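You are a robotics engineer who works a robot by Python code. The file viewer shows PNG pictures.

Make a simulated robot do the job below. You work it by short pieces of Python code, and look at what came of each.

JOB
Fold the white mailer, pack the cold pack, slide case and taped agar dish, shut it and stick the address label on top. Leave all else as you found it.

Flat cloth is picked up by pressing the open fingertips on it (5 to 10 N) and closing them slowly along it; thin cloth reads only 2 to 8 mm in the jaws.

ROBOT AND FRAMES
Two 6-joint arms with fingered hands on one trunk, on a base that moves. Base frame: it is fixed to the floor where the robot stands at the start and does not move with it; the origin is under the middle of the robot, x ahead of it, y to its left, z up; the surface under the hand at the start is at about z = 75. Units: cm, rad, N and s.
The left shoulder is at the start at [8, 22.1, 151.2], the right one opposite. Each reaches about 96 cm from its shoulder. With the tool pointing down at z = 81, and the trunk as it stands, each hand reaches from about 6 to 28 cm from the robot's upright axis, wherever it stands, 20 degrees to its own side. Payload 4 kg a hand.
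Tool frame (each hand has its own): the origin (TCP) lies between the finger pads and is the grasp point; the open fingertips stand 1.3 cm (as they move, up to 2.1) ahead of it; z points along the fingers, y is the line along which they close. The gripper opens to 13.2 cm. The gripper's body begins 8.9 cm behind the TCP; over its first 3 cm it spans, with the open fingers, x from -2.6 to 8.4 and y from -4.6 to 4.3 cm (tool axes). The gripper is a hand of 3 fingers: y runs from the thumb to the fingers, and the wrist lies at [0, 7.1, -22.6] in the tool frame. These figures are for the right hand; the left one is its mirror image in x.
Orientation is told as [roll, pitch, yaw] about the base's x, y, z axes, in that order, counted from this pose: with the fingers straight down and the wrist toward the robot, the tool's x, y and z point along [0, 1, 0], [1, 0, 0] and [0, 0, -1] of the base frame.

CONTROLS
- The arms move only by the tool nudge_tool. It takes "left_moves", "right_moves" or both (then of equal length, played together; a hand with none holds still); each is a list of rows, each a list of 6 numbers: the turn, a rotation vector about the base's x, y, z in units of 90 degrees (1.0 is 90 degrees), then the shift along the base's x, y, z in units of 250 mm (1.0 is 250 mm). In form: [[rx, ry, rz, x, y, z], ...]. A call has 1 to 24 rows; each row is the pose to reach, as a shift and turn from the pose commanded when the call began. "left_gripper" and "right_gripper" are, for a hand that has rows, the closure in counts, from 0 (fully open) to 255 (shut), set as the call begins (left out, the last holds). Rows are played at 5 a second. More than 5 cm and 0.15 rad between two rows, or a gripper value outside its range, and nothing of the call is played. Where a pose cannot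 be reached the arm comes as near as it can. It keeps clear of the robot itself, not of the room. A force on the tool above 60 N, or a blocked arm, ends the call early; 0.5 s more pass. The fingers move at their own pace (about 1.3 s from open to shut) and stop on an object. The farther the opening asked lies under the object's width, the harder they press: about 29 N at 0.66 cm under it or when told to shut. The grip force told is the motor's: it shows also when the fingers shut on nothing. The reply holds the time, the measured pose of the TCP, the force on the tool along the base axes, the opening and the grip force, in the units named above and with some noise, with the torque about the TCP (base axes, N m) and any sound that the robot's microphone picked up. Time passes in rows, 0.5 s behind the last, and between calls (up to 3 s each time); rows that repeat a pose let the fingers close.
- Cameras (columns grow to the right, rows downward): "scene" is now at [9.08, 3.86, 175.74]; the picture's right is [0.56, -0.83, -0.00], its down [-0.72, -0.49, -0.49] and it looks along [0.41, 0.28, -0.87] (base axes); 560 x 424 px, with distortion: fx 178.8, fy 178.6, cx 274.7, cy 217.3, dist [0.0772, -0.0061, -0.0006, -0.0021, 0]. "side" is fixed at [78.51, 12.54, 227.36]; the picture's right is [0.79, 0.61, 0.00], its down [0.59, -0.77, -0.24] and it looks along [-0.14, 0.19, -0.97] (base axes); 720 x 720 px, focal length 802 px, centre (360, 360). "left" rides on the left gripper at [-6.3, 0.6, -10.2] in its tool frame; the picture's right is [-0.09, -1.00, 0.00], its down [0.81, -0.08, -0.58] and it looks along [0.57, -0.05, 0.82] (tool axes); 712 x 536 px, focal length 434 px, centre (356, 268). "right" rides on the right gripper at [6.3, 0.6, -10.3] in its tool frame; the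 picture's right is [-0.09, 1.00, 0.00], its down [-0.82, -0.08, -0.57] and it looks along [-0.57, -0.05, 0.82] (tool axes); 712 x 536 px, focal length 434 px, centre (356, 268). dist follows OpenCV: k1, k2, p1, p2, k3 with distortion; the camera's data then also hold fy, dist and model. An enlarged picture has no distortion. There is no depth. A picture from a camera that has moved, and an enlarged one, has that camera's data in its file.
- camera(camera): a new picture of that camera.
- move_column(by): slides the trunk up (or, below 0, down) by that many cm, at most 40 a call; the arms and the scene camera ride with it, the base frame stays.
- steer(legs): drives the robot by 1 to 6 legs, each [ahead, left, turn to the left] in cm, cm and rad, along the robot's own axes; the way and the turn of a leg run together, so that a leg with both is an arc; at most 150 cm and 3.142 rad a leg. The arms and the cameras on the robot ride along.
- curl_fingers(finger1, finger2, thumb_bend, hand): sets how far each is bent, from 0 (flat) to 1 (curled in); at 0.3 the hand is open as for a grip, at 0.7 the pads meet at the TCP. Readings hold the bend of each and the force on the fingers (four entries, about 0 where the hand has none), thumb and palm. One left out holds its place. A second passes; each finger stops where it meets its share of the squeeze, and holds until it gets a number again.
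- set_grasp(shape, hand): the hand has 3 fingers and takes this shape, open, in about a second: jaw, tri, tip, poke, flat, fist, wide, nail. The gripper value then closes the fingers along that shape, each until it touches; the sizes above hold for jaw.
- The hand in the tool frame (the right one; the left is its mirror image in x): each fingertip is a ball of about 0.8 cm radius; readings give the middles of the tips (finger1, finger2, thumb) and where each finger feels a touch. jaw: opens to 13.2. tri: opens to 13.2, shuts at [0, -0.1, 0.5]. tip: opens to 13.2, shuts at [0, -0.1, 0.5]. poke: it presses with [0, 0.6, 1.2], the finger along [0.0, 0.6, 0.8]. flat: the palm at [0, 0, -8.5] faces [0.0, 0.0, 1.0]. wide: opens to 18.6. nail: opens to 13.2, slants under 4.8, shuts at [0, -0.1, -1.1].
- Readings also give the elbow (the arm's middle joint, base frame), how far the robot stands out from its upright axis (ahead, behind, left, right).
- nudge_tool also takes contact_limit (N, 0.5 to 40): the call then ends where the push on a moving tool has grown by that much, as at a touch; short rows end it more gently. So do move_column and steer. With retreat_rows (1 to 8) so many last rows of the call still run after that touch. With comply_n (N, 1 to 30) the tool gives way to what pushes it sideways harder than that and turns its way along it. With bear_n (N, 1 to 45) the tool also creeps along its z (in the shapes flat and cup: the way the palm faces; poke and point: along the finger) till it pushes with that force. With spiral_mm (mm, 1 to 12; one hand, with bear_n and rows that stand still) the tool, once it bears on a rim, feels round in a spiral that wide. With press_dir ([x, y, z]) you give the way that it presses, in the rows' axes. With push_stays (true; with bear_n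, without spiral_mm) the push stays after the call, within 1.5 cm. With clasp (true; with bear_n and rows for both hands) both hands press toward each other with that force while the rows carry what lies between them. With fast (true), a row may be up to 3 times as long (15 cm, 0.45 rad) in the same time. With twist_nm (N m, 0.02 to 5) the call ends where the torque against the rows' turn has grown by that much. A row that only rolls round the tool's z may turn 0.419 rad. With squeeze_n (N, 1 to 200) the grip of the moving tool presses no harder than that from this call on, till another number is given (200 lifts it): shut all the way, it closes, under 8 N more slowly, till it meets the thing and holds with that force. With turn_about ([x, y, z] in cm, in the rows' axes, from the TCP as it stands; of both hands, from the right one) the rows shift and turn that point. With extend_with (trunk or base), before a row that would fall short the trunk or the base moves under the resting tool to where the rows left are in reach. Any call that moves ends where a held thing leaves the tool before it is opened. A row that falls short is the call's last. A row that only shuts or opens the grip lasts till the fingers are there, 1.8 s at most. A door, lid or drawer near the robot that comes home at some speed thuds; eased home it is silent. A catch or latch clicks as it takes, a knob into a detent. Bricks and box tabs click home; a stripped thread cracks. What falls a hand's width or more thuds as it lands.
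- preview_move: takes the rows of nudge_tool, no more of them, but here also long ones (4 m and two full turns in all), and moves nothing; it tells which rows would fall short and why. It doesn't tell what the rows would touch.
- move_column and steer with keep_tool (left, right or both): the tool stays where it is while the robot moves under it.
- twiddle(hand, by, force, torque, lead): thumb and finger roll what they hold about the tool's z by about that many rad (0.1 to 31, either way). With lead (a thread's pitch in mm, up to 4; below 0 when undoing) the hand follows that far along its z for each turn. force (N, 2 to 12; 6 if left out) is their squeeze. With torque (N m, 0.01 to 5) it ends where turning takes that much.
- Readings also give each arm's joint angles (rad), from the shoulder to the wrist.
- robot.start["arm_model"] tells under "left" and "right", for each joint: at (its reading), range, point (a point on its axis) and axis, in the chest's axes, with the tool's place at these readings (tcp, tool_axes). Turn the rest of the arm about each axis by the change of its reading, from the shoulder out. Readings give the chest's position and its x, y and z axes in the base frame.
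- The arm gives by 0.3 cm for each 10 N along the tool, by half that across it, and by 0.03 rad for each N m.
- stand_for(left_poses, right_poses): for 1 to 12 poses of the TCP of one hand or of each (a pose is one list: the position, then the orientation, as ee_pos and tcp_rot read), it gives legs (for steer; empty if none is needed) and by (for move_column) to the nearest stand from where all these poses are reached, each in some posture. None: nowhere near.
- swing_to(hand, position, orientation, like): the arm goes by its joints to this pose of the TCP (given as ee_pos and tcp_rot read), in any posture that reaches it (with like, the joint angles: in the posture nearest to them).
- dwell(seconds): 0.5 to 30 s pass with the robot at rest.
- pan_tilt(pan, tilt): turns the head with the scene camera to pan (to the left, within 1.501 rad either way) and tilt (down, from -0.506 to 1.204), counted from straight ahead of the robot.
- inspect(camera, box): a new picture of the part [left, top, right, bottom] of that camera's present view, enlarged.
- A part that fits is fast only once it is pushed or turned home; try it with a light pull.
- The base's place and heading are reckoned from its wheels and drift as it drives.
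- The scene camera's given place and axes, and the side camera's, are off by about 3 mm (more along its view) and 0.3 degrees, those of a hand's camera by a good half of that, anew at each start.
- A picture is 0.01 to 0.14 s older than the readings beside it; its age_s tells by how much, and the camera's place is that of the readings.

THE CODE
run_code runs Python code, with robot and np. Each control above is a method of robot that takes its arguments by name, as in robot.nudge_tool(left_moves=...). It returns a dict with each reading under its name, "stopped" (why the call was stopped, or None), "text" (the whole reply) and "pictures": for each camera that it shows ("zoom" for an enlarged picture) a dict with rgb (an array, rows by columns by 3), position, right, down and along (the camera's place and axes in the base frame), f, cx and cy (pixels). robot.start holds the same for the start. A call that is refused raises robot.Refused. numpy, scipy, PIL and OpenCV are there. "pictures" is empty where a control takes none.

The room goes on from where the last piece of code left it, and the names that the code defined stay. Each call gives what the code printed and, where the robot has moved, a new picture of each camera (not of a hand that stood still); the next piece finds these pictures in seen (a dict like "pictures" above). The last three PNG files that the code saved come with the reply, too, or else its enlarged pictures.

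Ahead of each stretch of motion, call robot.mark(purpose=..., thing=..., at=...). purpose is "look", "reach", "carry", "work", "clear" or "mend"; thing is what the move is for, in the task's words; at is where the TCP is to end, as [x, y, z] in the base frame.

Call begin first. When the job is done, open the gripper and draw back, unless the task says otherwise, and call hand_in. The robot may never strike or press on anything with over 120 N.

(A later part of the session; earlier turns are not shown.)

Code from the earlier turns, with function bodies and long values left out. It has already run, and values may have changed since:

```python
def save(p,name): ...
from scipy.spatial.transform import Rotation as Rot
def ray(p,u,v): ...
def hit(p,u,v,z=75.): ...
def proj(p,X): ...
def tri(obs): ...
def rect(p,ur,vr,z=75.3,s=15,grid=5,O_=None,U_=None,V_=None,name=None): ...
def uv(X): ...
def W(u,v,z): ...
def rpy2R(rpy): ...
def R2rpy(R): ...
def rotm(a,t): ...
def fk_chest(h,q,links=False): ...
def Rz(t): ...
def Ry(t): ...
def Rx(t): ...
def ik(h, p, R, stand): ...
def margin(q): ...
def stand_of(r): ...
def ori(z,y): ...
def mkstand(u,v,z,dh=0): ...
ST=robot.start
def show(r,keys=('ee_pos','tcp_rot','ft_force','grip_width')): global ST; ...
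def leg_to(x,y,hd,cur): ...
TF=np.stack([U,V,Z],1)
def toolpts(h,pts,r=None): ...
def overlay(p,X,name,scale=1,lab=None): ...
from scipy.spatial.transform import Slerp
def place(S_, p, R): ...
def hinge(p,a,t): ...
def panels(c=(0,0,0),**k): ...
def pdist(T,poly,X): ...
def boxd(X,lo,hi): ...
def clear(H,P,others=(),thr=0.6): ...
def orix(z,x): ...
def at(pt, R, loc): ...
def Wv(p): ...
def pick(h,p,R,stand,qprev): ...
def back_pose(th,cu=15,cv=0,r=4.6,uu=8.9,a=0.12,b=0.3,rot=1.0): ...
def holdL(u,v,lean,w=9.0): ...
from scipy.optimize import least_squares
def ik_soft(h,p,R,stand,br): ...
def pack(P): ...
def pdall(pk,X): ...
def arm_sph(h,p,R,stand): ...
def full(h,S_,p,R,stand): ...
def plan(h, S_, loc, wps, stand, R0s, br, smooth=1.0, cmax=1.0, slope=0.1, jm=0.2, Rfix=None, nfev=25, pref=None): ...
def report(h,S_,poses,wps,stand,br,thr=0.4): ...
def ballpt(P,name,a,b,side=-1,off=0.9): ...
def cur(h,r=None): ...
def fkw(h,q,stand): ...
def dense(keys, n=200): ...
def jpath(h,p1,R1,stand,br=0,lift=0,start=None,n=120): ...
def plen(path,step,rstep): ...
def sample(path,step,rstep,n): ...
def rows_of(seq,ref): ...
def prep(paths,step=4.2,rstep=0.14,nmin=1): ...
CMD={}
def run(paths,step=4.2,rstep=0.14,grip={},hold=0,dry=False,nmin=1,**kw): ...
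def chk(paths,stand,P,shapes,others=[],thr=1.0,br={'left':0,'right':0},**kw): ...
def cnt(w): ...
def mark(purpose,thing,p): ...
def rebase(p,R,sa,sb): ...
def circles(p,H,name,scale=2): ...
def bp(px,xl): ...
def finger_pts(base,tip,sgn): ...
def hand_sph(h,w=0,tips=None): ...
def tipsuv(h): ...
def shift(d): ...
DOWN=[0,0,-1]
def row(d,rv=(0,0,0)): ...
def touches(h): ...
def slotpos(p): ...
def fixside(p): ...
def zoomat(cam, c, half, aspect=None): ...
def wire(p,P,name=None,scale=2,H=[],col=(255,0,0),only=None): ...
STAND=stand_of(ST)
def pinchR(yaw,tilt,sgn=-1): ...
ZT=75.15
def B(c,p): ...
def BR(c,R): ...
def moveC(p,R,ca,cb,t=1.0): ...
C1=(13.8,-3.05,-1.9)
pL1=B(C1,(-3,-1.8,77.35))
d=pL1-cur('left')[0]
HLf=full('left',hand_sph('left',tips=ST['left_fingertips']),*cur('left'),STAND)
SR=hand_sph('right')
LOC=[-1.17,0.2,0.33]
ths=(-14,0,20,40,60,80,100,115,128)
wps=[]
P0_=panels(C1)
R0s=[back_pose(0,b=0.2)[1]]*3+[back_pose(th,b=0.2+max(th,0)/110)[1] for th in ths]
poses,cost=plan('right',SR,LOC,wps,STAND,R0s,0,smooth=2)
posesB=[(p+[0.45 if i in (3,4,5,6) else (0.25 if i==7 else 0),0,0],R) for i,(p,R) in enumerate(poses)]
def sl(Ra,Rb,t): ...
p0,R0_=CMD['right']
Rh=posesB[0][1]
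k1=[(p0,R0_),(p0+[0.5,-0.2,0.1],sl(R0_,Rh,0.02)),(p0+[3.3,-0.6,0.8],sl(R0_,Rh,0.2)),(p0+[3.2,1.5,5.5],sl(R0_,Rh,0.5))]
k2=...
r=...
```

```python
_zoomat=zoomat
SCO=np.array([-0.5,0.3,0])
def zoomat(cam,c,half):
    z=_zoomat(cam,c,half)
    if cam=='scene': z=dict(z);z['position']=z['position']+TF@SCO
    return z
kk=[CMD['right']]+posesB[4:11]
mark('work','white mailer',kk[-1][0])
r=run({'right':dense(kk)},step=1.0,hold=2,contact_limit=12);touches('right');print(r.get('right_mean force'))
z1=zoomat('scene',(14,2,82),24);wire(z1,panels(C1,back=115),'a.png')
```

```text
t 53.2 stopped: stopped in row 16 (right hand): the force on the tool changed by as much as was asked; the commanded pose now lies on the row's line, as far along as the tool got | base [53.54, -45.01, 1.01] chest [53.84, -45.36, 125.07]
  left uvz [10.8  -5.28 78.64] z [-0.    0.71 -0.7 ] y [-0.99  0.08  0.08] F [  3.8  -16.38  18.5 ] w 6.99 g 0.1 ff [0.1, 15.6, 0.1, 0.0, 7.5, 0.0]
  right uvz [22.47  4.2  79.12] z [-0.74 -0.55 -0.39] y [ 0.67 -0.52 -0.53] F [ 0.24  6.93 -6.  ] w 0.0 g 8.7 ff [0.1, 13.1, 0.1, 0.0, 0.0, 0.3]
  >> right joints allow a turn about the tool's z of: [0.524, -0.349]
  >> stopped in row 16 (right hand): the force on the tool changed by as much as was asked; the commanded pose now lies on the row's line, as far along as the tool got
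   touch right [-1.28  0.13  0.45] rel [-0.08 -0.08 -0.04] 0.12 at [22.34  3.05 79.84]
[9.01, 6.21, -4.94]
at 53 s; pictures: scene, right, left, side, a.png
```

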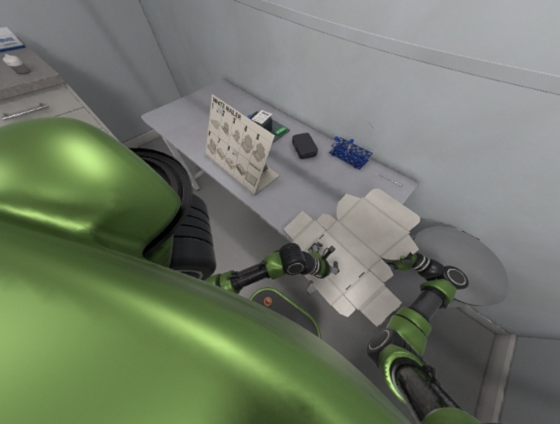

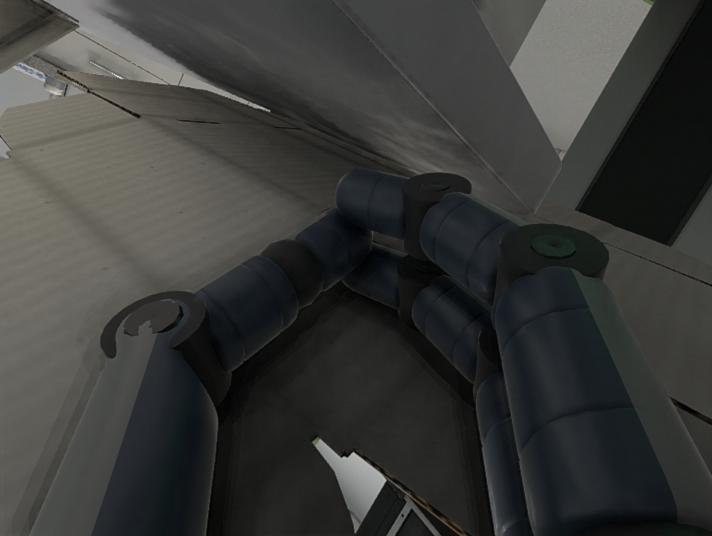

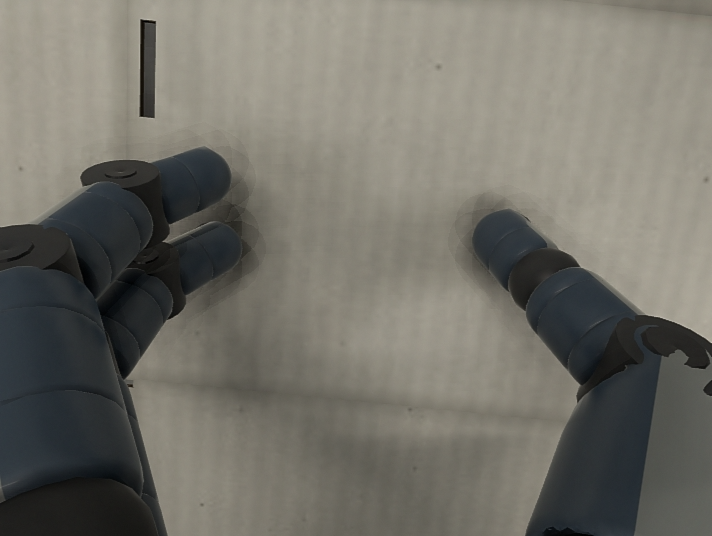

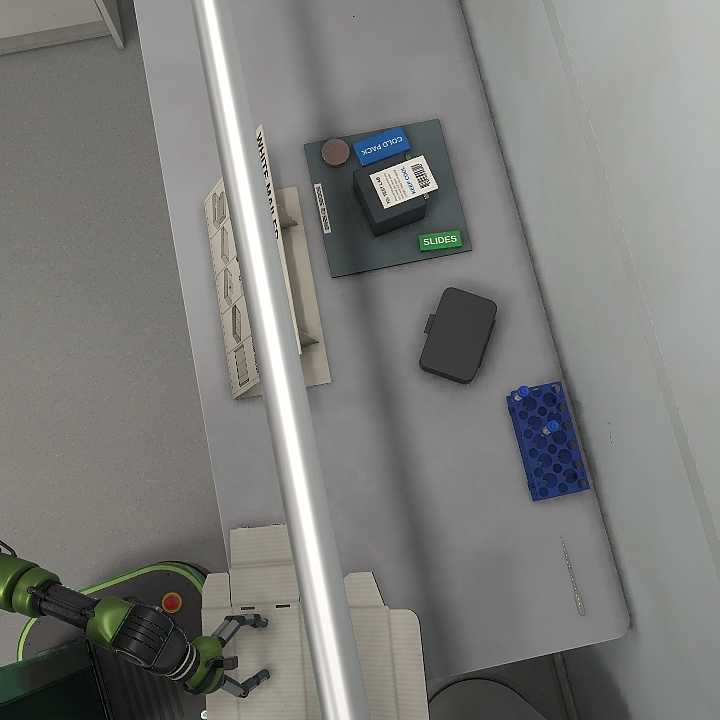

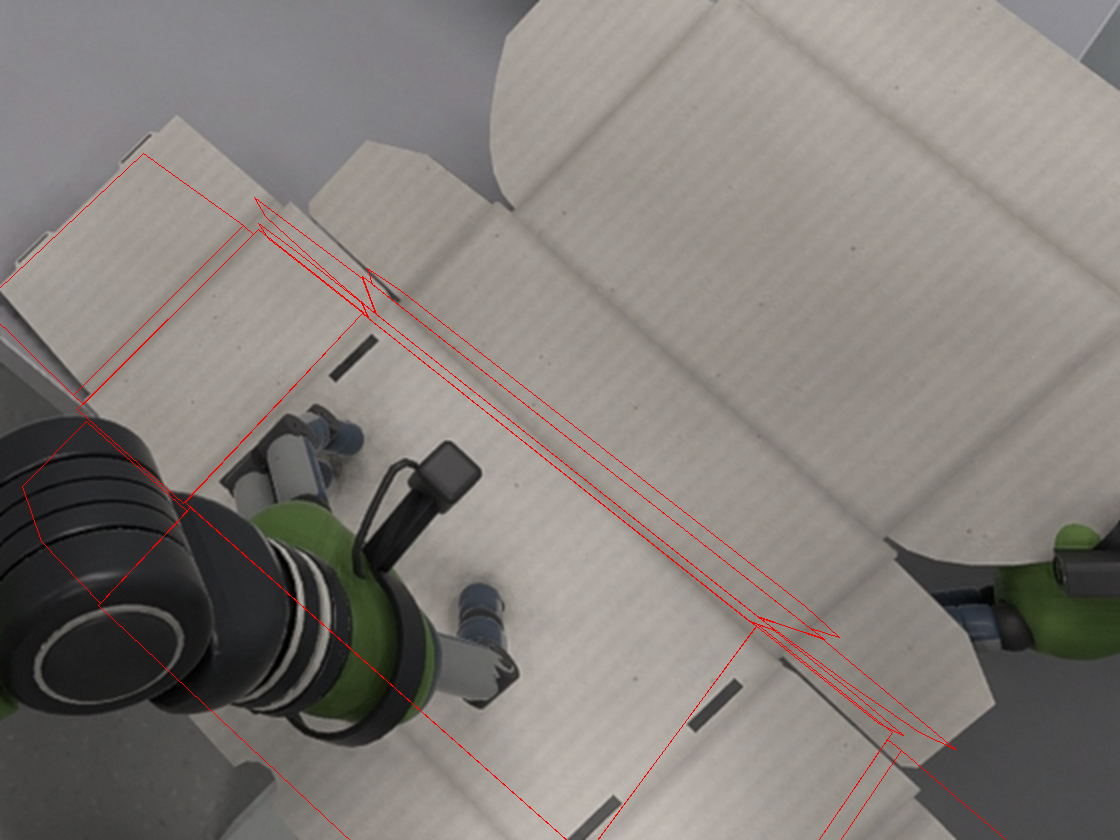

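```python
_panels=panels
def panels(c=(0,0,0),**k):
    P=_panels(c,**k)
    if k.get('pitch') or k.get('roll'):
        T0=P['base'][0];D_=np.eye(4);D_[:3,:3]=Rx(np.radians(k.get('pitch',0)))@Ry(np.radians(k.get('roll',0)));M=T0@D_@np.linalg.inv(T0)
        P={n:(M@T,pl) for n,(T,pl) in P.items()}
    return P
def fit(obs,init,free,prior=0.0):
    # obs: (picture, scale, panel, a, b, px, py)
    def mk(x):
        k=dict(init);k.update(zip(free,x));return k
    def PP(k): return panels((k['cu'],k['cv'],k['cr']),**{a:b for a,b in k.items() if a not in('cu','cv','cr')})
    def res(x):
        P=PP(mk(x));o=[]
        for p,s,n,a,b,x_,y_ in obs:
            X=Wv((P[n][0]@np.array([a,b,0.05,1]))[:3]);dep=(X-p['position'])@p['along']
            o+=list((proj(p,X)[0]+0.5-np.array([x_,y_])/s)*dep/p['f'])
        return np.r_[o,prior*(x-x0)]
    x0=np.array([init.get(f,0.) for f in free],float)
    o=least_squares(res,x0+0.01);k=mk(o.x)
    print({a:round(float(b),2) for a,b in k.items()},'res',np.abs(o.fun[:2*len(obs)]).reshape(-1,2).max(1).round(2))
    return k,PP(k)
z2=zoomat('scene',(14,10,82),34);wire(z2,{},'a.png')
z3=zoomat('side',(8,6,80),24);wire(z3,{},'b.png',scale=1.4)
obs=[(z1,2,'base',-10.15,4.85,376,338),(z1,2,'base',-10.15,2.1,333,378),(z1,2,'base',10.15,4.85,738,683),(z1,2,'base',10.15,2.1,692,728),(z1,2,'base',10.15,-2.15,616,800),
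(z1,2,'back',-10.5,13.1,497,203),(z1,2,'back',10.5,13.1,896,552),(z1,2,'base',-10.5,6.8,398,300),(z1,2,'base',10.5,6.8,782,659),(z1,2,'lid',-9.7,26.1,718,0),(z1,2,'eBR',16.7,11.4,995,702),(z1,2,'eBL',-16.7,11.4,367,141),(z1,2,'iL',-24.4,6.1,178,116),(z1,2,'iL',-24.4,-6.1,0,289)]
k,P=fit(obs,dict(cu=13.8,cv=-3,cr=-2,lift=2,pitch=20,roll=0,back=10,lid=0),['cu','cv','cr','lift','pitch','roll','back','lid'])
print(ST['text'])
```

```text
{'cu': 14.13, 'cv': -4.39, 'cr': -7.43, 'lift': 1.88, 'pitch': 20.34, 'roll': -0.16, 'back': 16.19, 'lid': -8.39} res [0.08 0.09 0.04 0.07 0.05 0.08 0.01 0.15 0.12 0.21 0.16 0.03 0.06 0.02]
clock: 53.2
left_ee_pos: [75.25, -12.05, 78.64]
left_tcp_rot: [-0.789, -0.079, 2.355]
left_ft_force: [-7.8, -14.9, 18.5]
left_mean force: [-11.27, -14.82, 19.43]
left_still pressing with: 14
left_moment: [-0.04, 0.29, 0.25]
left_grip_width: 6.99
left_grip_force: 0.1
left_shape: jaw
left_bend: [0.49, 0.5, 0.49]
left_finger forces: [0.1, 15.6, 0.1, 0.0, 7.5, 0.0]
left_fingertips: [[-1.18, 4.27, 0.46], [1.19, 4.02, 0.46], [0.02, -4.37, 0.38]]
left_touch: [-, [1.58, 4.3, 1.4], [0.51, -4.9, 1.39]]
left_joint angles: [-0.661, -0.429, 0.0, 2.272, 0.389, -0.977, 1.607]
left_elbow: [27.89, -30.72, 89.6]
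right_ee_pos: [90.28, -12.48, 79.12]
right_tcp_rot: [-1.096, 0.562, -1.374]
right_ft_force: [4.7, 5.1, -6.0]
right_mean force: [9.01, 6.21, -4.94]
right_moment: [-0.01, -0.01, 0.0]
right_grip_width: 0.0
right_grip_force: 8.7
right_shape: jaw
right_bend: [0.72, 0.72, 0.7]
right_finger forces: [0.1, 13.1, 0.1, 0.0, 0.0, 0.3]
right_fingertips: [[1.21, 0.43, 0.37], [-1.2, 0.21, 0.49], [0.06, -0.35, 0.41]]
right_touch: [-, [-1.28, 0.13, 0.45], -]
right_joint angles: [0.304, 0.243, 0.0, 1.278, 1.606, -1.81, 2.381]
right_elbow: [86.54, -41.94, 89.71]
right joints allow a turn about the tool's z of: [0.524, -0.349]
trunk travel left (down, up): [-50.4, 33.6]
robot x, y, heading: [53.54, -45.01, 1.01]
stands out: [58.4, 29.0, 37.1, 40.7]
chest position: [53.84, -45.36, 125.07]
chest axes: [[0.531, 0.8474, 0.0005], [-0.8474, 0.531, 0.0006], [0.0003, -0.0007, 1.0]]
head pan, tilt: [0.595, 1.054]
stopped in row 16 (right hand): the force on the tool changed by as much as was asked; the commanded pose now lies on the row's line, as far along as the tool got
at 53 s; pictures: a.png, b.png
```

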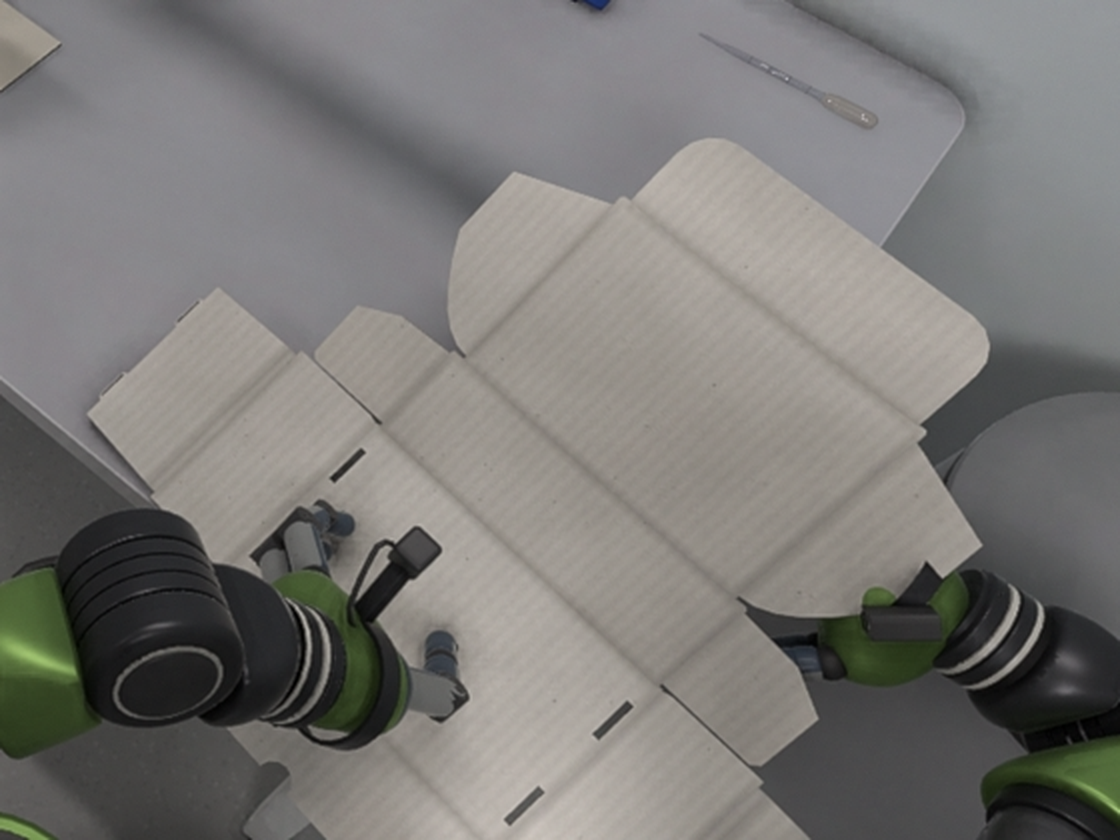

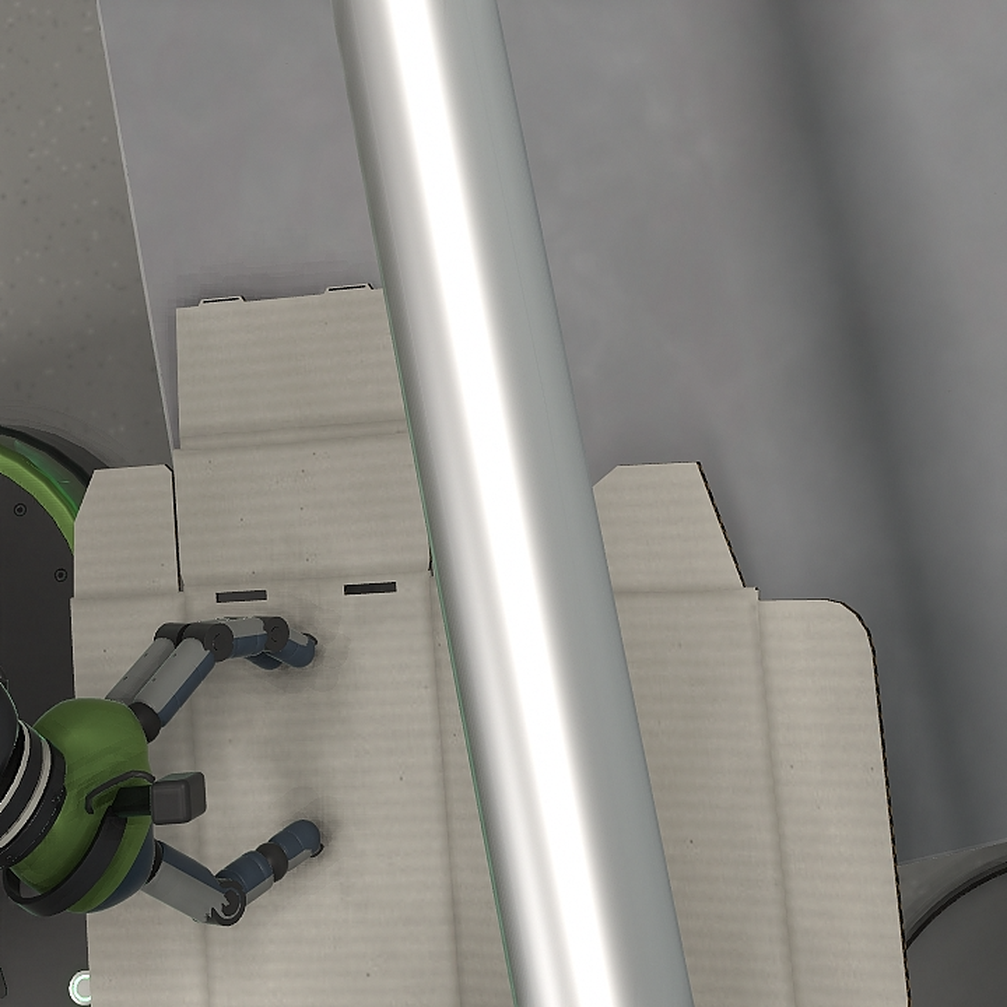

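```python
Cx=(14.1,-4.2,-7)
Rn=BR((0,0,-4),posesB[4][1]);pn=at(B(Cx,(9.3,12.1,ZT-1.1)),Rn,LOC)
Rm=BR((0,0,-3),posesB[6][1]);pm=at(B(Cx,(9.0,11.3,ZT+2.0)),Rm,LOC)
kk=[cur('right'),(pm,Rm),(pn,Rn)]
chk({'right':dense(kk)},STAND,{n:v for n,v in panels(Cx).items() if n in('oR','iR','sR')},{'right':SR},thr=1.0,step=1.0)
mark('mend','white mailer',pn)
r=run({'right':dense(kk)},step=1.2);touches('left');touches('right')
z1=zoomat('scene',(14,6,76),30);rect(z1,(-14,42),(-18,34),s=16,grid=2,name='b.png')
```

```text
n 10 margin {'right': 0.21} maxdq {'right': 0.07} {'r:f1tip-table': (0.9, 3)}
t 56.4 stopped: None | base [53.54, -45.01, 1.01] chest [53.89, -45.25, 125.03]
  left uvz [10.69 -4.76 76.98] z [ 0.    0.72 -0.69] y [-0.99  0.08  0.08] F [-2.36 -0.32 14.6 ] w 7.09 g 0.1 ff [0.0, 9.7, 0.1, 0.0, 4.8, 0.0]
  right uvz [24.95  7.11 73.12] z [-0.98 -0.19  0.1 ] y [ 0.17 -0.96 -0.2 ] F [ 0.26 -0.3   0.7 ] w 0.0 g 8.7 ff [0.0, 0.0, 0.0, 0.0, 0.0, 0.0]
  >> right joints allow a turn about the tool's z of: [0.349, -0.524]
   touch left [1.65 4.63 1.46] rel [0.47 0.15 0.97] 1.09 at [ 5.89 -4.47 75.18]
   touch left [ 0.6  -4.82  1.41] rel [ 0.58 -0.45  1.03] 1.26 at [15.4  -4.55 75.16]
at 57 s; pictures: scene, right, left, side, b.png
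```

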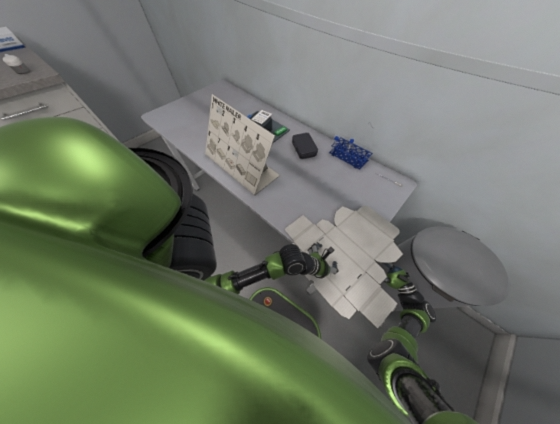

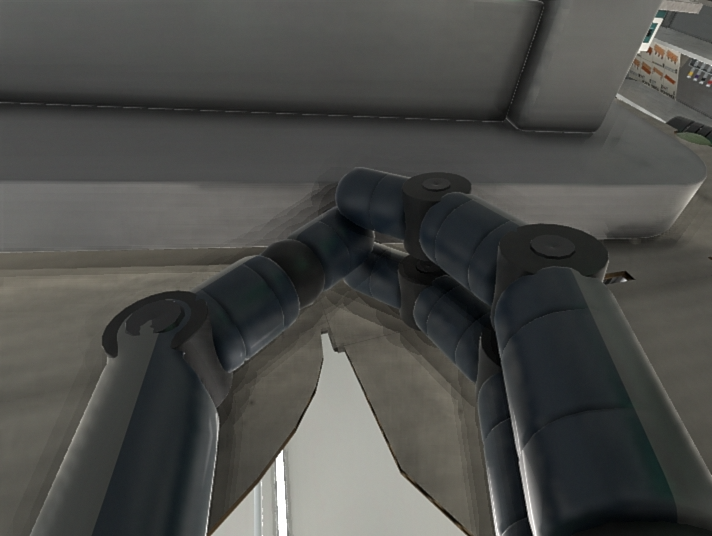

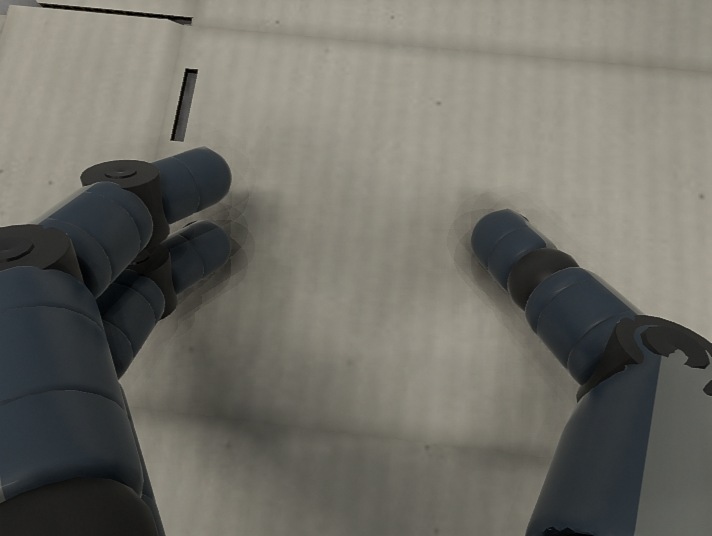

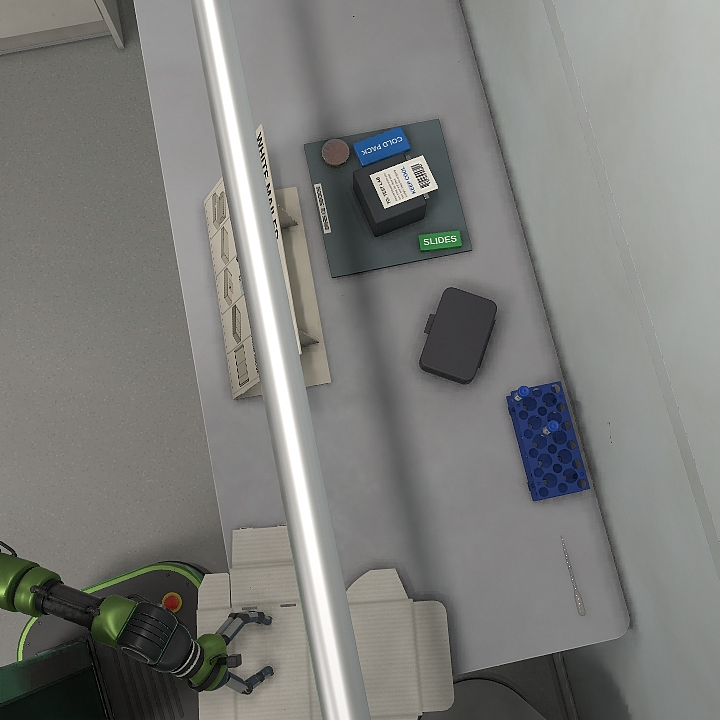

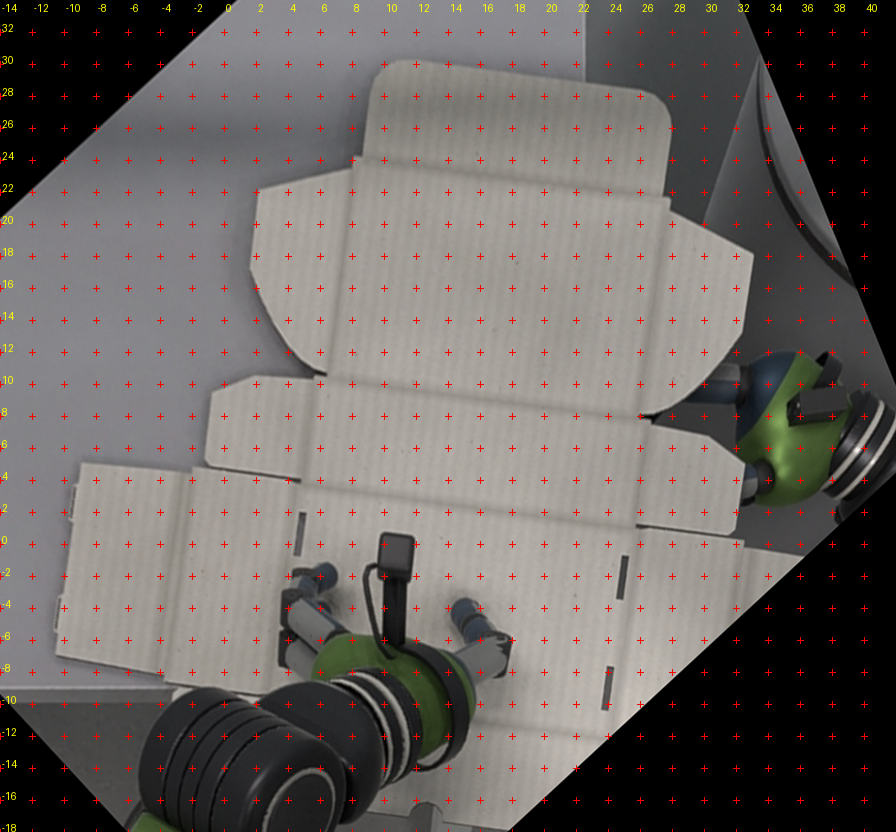

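```python
C1=(14.35,-4.2,-7.6)
def holdpose(c,u,v,lean,w=7.0,yaw=0):
    l=np.radians(lean);R=ori((0,np.sin(l),-np.cos(l)),(-1,0,0));Rt=TF.T@R
    y=w/2+1.1;f=np.array([1.65 if lean>8 else 1.2,y,1.42]);t=np.array([0.55 if lean>8 else 0,-y-0.1,1.38]);d=Rt@(f-t)
    R=Rz(np.radians(c[2]+yaw))@TF@rotm((0,1,0),-np.arctan2(d[2],-d[0]))@Rt
    return at(B(c,(u,v,ZT+0.1)),R,(f+t)/2),R
SL=hand_sph('left',7)
for v,lean in ((1.5,55),(1.5,62),(2.5,62),(0.5,55)):
    pL,RL=holdpose(C1,0,v,lean);H=full('left',SL,pL,RL,STAND)
    print(v,lean,pL,ik_soft('left',Wv(pL),RL,STAND,0)[0],[(th,clear(H,{n:x for n,x in panels(C1,back=th).items() if n!='base'},thr=0.3)) for th in (110,120,125,130)])
```

```text
1.5 55 [14.6  -3.24 76.95] [-0.75 -0.4   0.    2.12  0.39 -0.73  1.47] [(110, {'f2tip-table': 0.3}), (120, {'f2tip-table': 0.3}), (125, {'cam-lid': -0.9, 'cam-tuck': 0.1, 'f2tip-table': 0.3}), (130, {'cam-lid': -1.3, 'cam-tuck': -0.0, 'f2tip-table': 0.3})]
1.5 62 [14.57 -3.44 76.87] [-0.78 -0.45  0.    2.08  0.42 -0.55  1.36] [(110, {'f2tip-table': 0.2}), (120, {'f2tip-table': 0.2}), (125, {'f2tip-table': 0.2}), (130, {'cam-lid': -0.7, 'cam-tuck': -0.1, 'f2tip-table': 0.2})]
2.5 62 [14.71 -2.45 76.87] [-0.76 -0.42  0.    2.06  0.44 -0.57  1.33] [(110, {'f2tip-table': 0.2}), (120, {'f2tip-table': 0.2}), (125, {'cam-lid': 0.0, 'f2tip-table': 0.2}), (130, {'f1tip-back': 0.3, 'cam-lid': -1.5, 'cam-tuck': 0.1, 'f2tip-table': 0.2})]
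0.5 55 [14.47 -4.23 76.95] [-0.77 -0.43  0.    2.14  0.37 -0.71  1.49] [(110, {'f2tip-table': 0.3}), (120, {'f2tip-table': 0.3}), (125, {'cam-lid': -0.1, 'cam-tuck': 0.3, 'f2tip-table': 0.3}), (130, {'cam-lid': -1.7, 'cam-tuck': -0.7, 'f2tip-table': 0.3})]
at 57 s; pictures: none, as the robot has not moved
```

```python
pL,RL=holdpose(C1,0,2.0,62)
p0,R0_=cur('left')
kk=[(p0,R0_),(p0+[0.3,0.3,0.9],sl(R0_,RL,0.15)),(pL+[-0.5,-0.3,1.0],sl(R0_,RL,0.85)),(pL+[0,0,0.25],RL)]
seq=run({'left':dense(kk)},step=2,dry=True)
mark('mend','white mailer',pL)
r=run({'left':dense(kk)},step=2)
r=robot.nudge_tool(left_moves=[row((0,0,0))]*5,bear_n=32,press_dir=DOWN,push_stays=True);show(r);touches('left')
HLf=full('left',hand_sph('left',tips=ST['left_fingertips']),*cur('left'),STAND)
SR=hand_sph('right',tips=ST['right_fingertips']);LOC=[-1.2,0.35,0.45]
ths=(5,20,40,60,80,100,112,124)
wps=[(ballpt(panels(C1,back=th),'back',8.9 if th<30 else 8.9-min(1,(th-20)/40)*1.9,12.1),panels(C1,back=th),[HLf]) for th in ths]
R0s=[BR((0,0,-5),posesB[i][1]) for i in (4,5,6,7,8,9,10,11)]
posesB2,cost=plan('right',SR,LOC,wps,STAND,R0s,0,smooth=2,Rfix=cur('right')[1]);print(cost);report('right',SR,posesB2,wps,STAND,0)
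```

```text
rows 4
every row is in reach
left fingertips at the last pose, as now bent (base frame): [[77.7, -9.0, 77.7], [76.7, -9.6, 75.6], [82.9, -15.8, 75.9]]
t 60.1 stopped: None | base [53.54, -45.01, 1.01] chest [53.91, -45.27, 125.04]
  left uvz [14.71 -2.95 76.9 ] z [ 0.07  0.88 -0.47] y [-0.99  0.14  0.1 ] F [ 0.32 -3.29  9.5 ] w 6.85 g 0.1 ff [0.0, 7.8, 0.1, 0.0, 2.0, 0.1]
  right uvz [24.98  7.07 73.15] z [-0.98 -0.19  0.1 ] y [ 0.17 -0.96 -0.2 ] F [-0.41 -0.75 -0.3 ] w 0.0 g 9.1 ff [0.0, 0.0, 0.0, 0.0, 0.0, 0.0]
  >> left joints allow a turn about the tool's z of: [5.411, -0.524]
t 61.6 stopped: None | base [53.54, -45.01, 1.01] chest [53.75, -45.35, 125.1]
  left uvz [14.75 -2.96 76.83] z [ 0.07  0.89 -0.45] y [-0.99  0.13  0.11] F [ 0.18 -6.04 32.7 ] w 6.83 g 0.1 ff [0.1, 20.6, 0.1, 0.0, 12.0, 0.1]
  right uvz [24.86  6.81 73.25] z [-0.98 -0.2   0.1 ] y [ 0.17 -0.96 -0.2 ] F [-0.37  0.74  1.3 ] w 0.0 g 9.4 ff [0.0, 0.0, 0.0, 0.0, 0.1, 0.0]
  >> left joints allow a turn about the tool's z of: [5.585, -0.524]
   touch left [1.54 4.46 1.41] rel [0.3  0.21 0.91] 0.98 at [10.21 -1.8  75.31]
   touch left [ 0.46 -4.72  1.37] rel [ 0.48 -0.43  0.84] 1.06 at [19.42 -2.55 75.29]
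0.15857941598241249
[24.98  7.36 73.71] z [-0.97 -0.23  0.09] y [ 0.21 -0.95 -0.24] q [ 0.43  0.23  0.84  1.85 -1.52  2.49] D69 {'f2-back': 0.1, 'f2tip-back': -0.0, 'f2-eBR': 0.3}
[24.93  7.39 75.19] z [-0.95 -0.31  0.05] y [ 0.28 -0.91 -0.3 ] q [ 0.42  0.26  0.86  1.83 -1.58  2.48] D68 {'f2-back': 0.1, 'f2tip-back': -0.0, 'f2-eBR': 0.2}
[23.86  6.94 77.04] z [-0.92 -0.38  0.01] y [ 0.35 -0.86 -0.37] q [ 0.38  0.26  0.95  1.81 -1.62  2.49] D67 {'f2-back': 0.1, 'f2tip-back': -0.0, 'f2-eBR': 0.2}
[22.71  5.92 78.56] z [-0.89 -0.44 -0.05] y [ 0.42 -0.8  -0.42] q [ 0.35  0.24  1.05  1.8  -1.65  2.5 ] D66 {'f2-back': 0.1, 'f2tip-back': -0.0, 'f2-eBR': 0.3}
[22.46  4.35 79.57] z [-0.87 -0.49 -0.11] y [ 0.48 -0.75 -0.46] q [ 0.34  0.21  1.16  1.77 -1.69  2.51] D64 {'f2-back': 0.1, 'f2tip-back': -0.0, 'f2-eBR': 0.3}
[22.19  2.55 79.96] z [-0.84 -0.52 -0.17] y [ 0.53 -0.69 -0.5 ] q [ 0.33  0.17  1.26  1.75 -1.73  2.5 ] D62 {'f2-back': 0.1, 'f2tip-back': -0.0, 'f2-eBR': 0.3}
[22.03  1.47 79.9 ] z [-0.82 -0.53 -0.23] y [ 0.56 -0.64 -0.53] q [ 0.32  0.14  1.32  1.72 -1.75  2.47] D61 {'f2-back': 0.1, 'f2tip-back': -0.0, 'f2-eBR': 0.4}
[21.87  0.44 79.62] z [-0.79 -0.53 -0.29] y [ 0.59 -0.58 -0.55] q [ 0.32  0.12  1.37  1.7  -1.78  2.43] D60 {'f1-back': 0.2, 'f1tip-back': 0.1, 'f2-back': 0.1, 'f2tip-back': -0.0, 'f2-eBR': 0.4}
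at 62 s; pictures: scene, left, side
```

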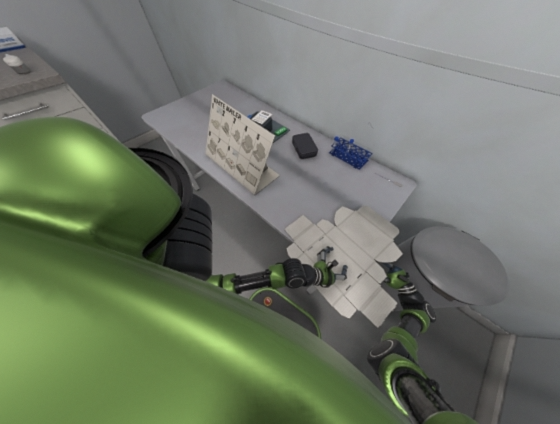

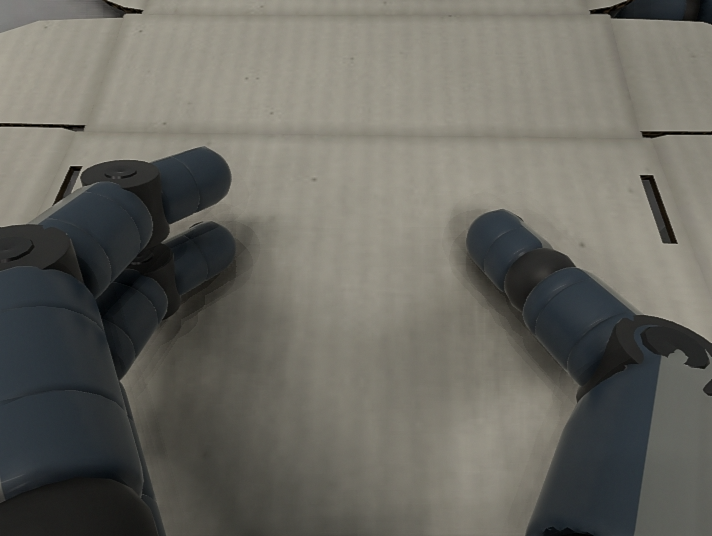

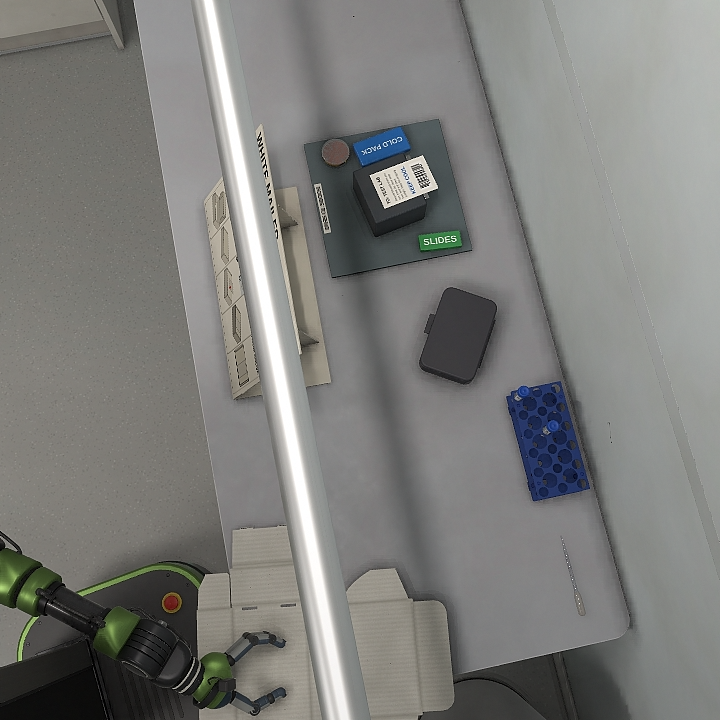

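```python
kk=[cur('right')]+posesB2[:4]
mark('work','white mailer',posesB2[-1][0])
r=run({'right':dense(kk)},step=1.0,hold=2);touches('right');print(TF.T@np.array(r.get('right_mean force')))
z1=zoomat('scene',(14,4,82),28);wire(z1,panels(C1,back=60),'a.png')
```

```text
t 63.9 stopped: None | base [53.55, -45.0, 1.01] chest [53.72, -45.28, 125.18]
  left uvz [14.69 -2.97 76.86] z [ 0.07  0.89 -0.45] y [-0.99  0.13  0.11] F [-1.78 -6.67 32.2 ] w 6.92 g 0.0 ff [0.0, 21.5, 0.0, 0.0, 11.7, 0.1]
  right uvz [23.08  6.1  78.47] z [-0.89 -0.45 -0.05] y [ 0.42 -0.8  -0.43] F [ 3.25  4.51 -3.8 ] w 0.0 g 9.3 ff [0.1, 5.5, 0.0, 0.0, 0.0, 0.1]
  >> right joints allow a turn about the tool's z of: [0.349, -0.524]
   touch right [-1.72  2.33 -0.65] rel [-0.55  2.1  -1.04] 2.41 at [24.92  3.83 79.04]
[ 2.6   3.9  -3.99]
at 64 s; pictures: scene, right, side, a.png
```

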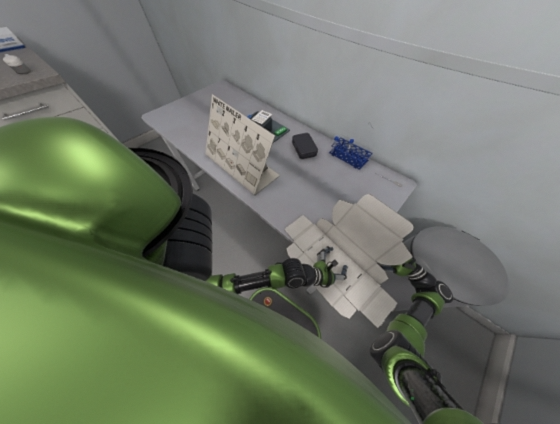

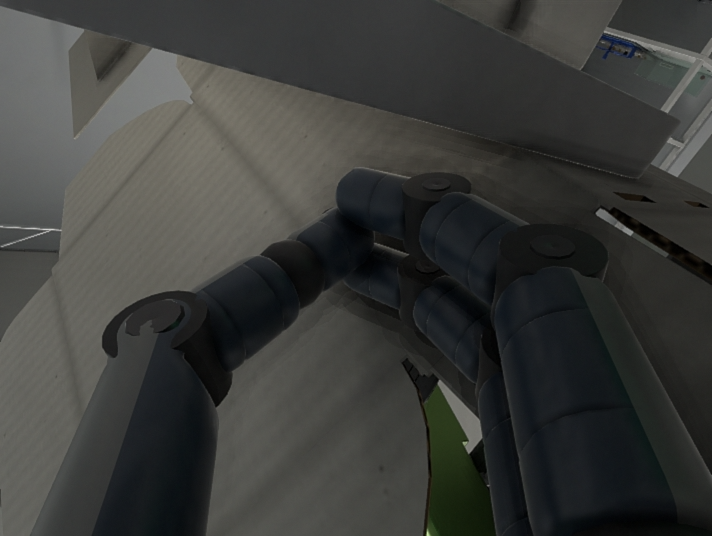

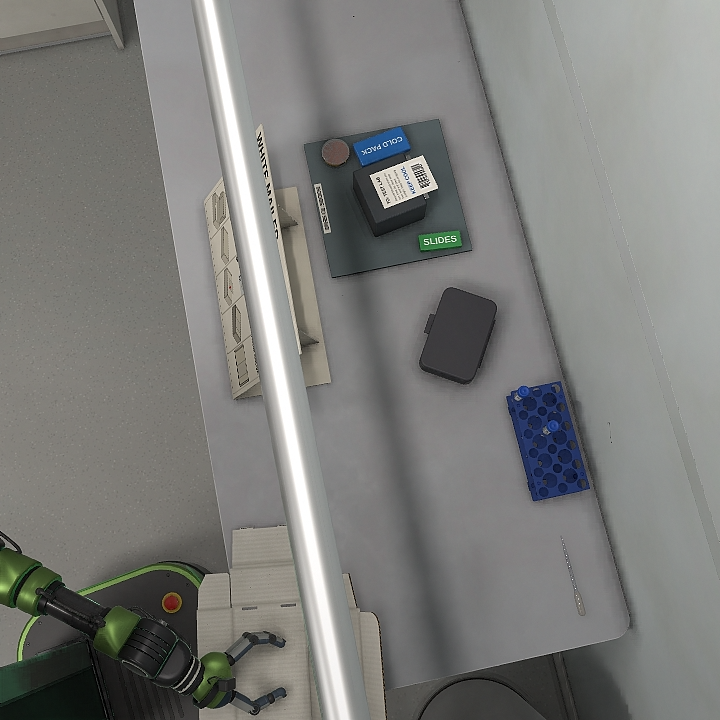

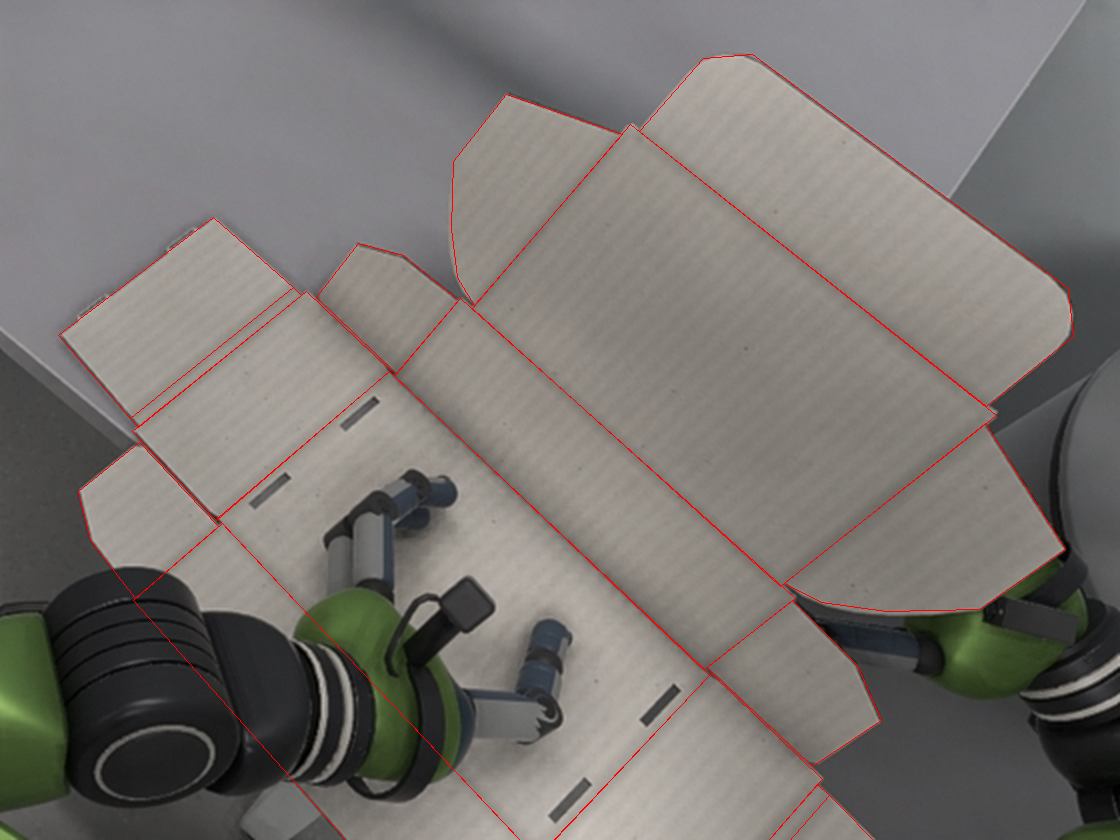

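```python
def lerp(a,b,t): return (a[0]+(b[0]-a[0])*t,sl(a[1],b[1],t))
k108=lerp(posesB2[5],posesB2[6],0.75)
r=run({'right':dense([CMD['right'],posesB2[4],posesB2[5],k108])},step=1.0,hold=2);touches('right');print(TF.T@np.array(r.get('right_mean force')))
z1=zoomat('scene',(14,2,84),28);wire(z1,panels(C1,back=108),'a.png')
zr=robot.camera(camera='left')['pictures']['left'];wire(zr,panels(C1,back=108),'c.png',scale=1.3)
r=run({'right':dense([CMD['right'],posesB2[5],lerp(posesB2[4],posesB2[3],0.3)])},step=1.2,hold=2);touches('right');print(TF.T@np.array(r.get('right_mean force')))
z2=zoomat('scene',(14,2,84),28);wire(z2,panels(C1,back=85),'b.png')
```

```text
t 66.1 stopped: None | base [53.55, -45.01, 1.01] chest [53.69, -45.27, 125.17]
  left uvz [14.71 -2.93 76.84] z [ 0.07  0.89 -0.45] y [-0.99  0.13  0.11] F [-0.79 -6.75 32.3 ] w 6.99 g 0.1 ff [0.0, 21.5, 0.0, 0.0, 11.0, 0.0]
  right uvz [22.19  1.93 80.  ] z [-0.82 -0.52 -0.22] y [ 0.55 -0.65 -0.53] F [ 0.72  3.92 -0.5 ] w 0.0 g 8.6 ff [0.0, 3.8, 0.0, 0.0, 0.1, 0.0]
  >> right joints allow a turn about the tool's z of: [0.524, -0.524]
   touch right [-1.34  2.52 -0.45] rel [-0.17  2.29 -0.84] 2.45 at [24.13 -0.21 79.88]
[ 0.57  4.04 -0.21]
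t 69.6 stopped: None | base [53.54, -45.01, 1.01] chest [53.69, -45.31, 125.17]
  left uvz [14.8  -2.97 76.85] z [ 0.07  0.89 -0.45] y [-0.99  0.13  0.1 ] F [ 2.18 -6.83 31.6 ] w 7.02 g 0.1 ff [0.0, 19.9, 0.0, 0.1, 11.9, 0.0]
  right uvz [22.56  5.04 79.2 ] z [-0.87 -0.48 -0.09] y [ 0.46 -0.76 -0.45] F [ 0.86  1.   -0.5 ] w 0.0 g 9.7 ff [0.1, 1.2, 0.1, 0.0, 0.0, 0.1]
  >> right joints allow a turn about the tool's z of: [0.524, -0.524]
   touch right [-1.75  2.42 -0.48] rel [-0.58  2.19 -0.87] 2.43 at [24.37  2.67 79.7 ]
[0.34 1.34 0.35]
at 70 s; pictures: scene, right, side, a.png, c.png, b.png
```

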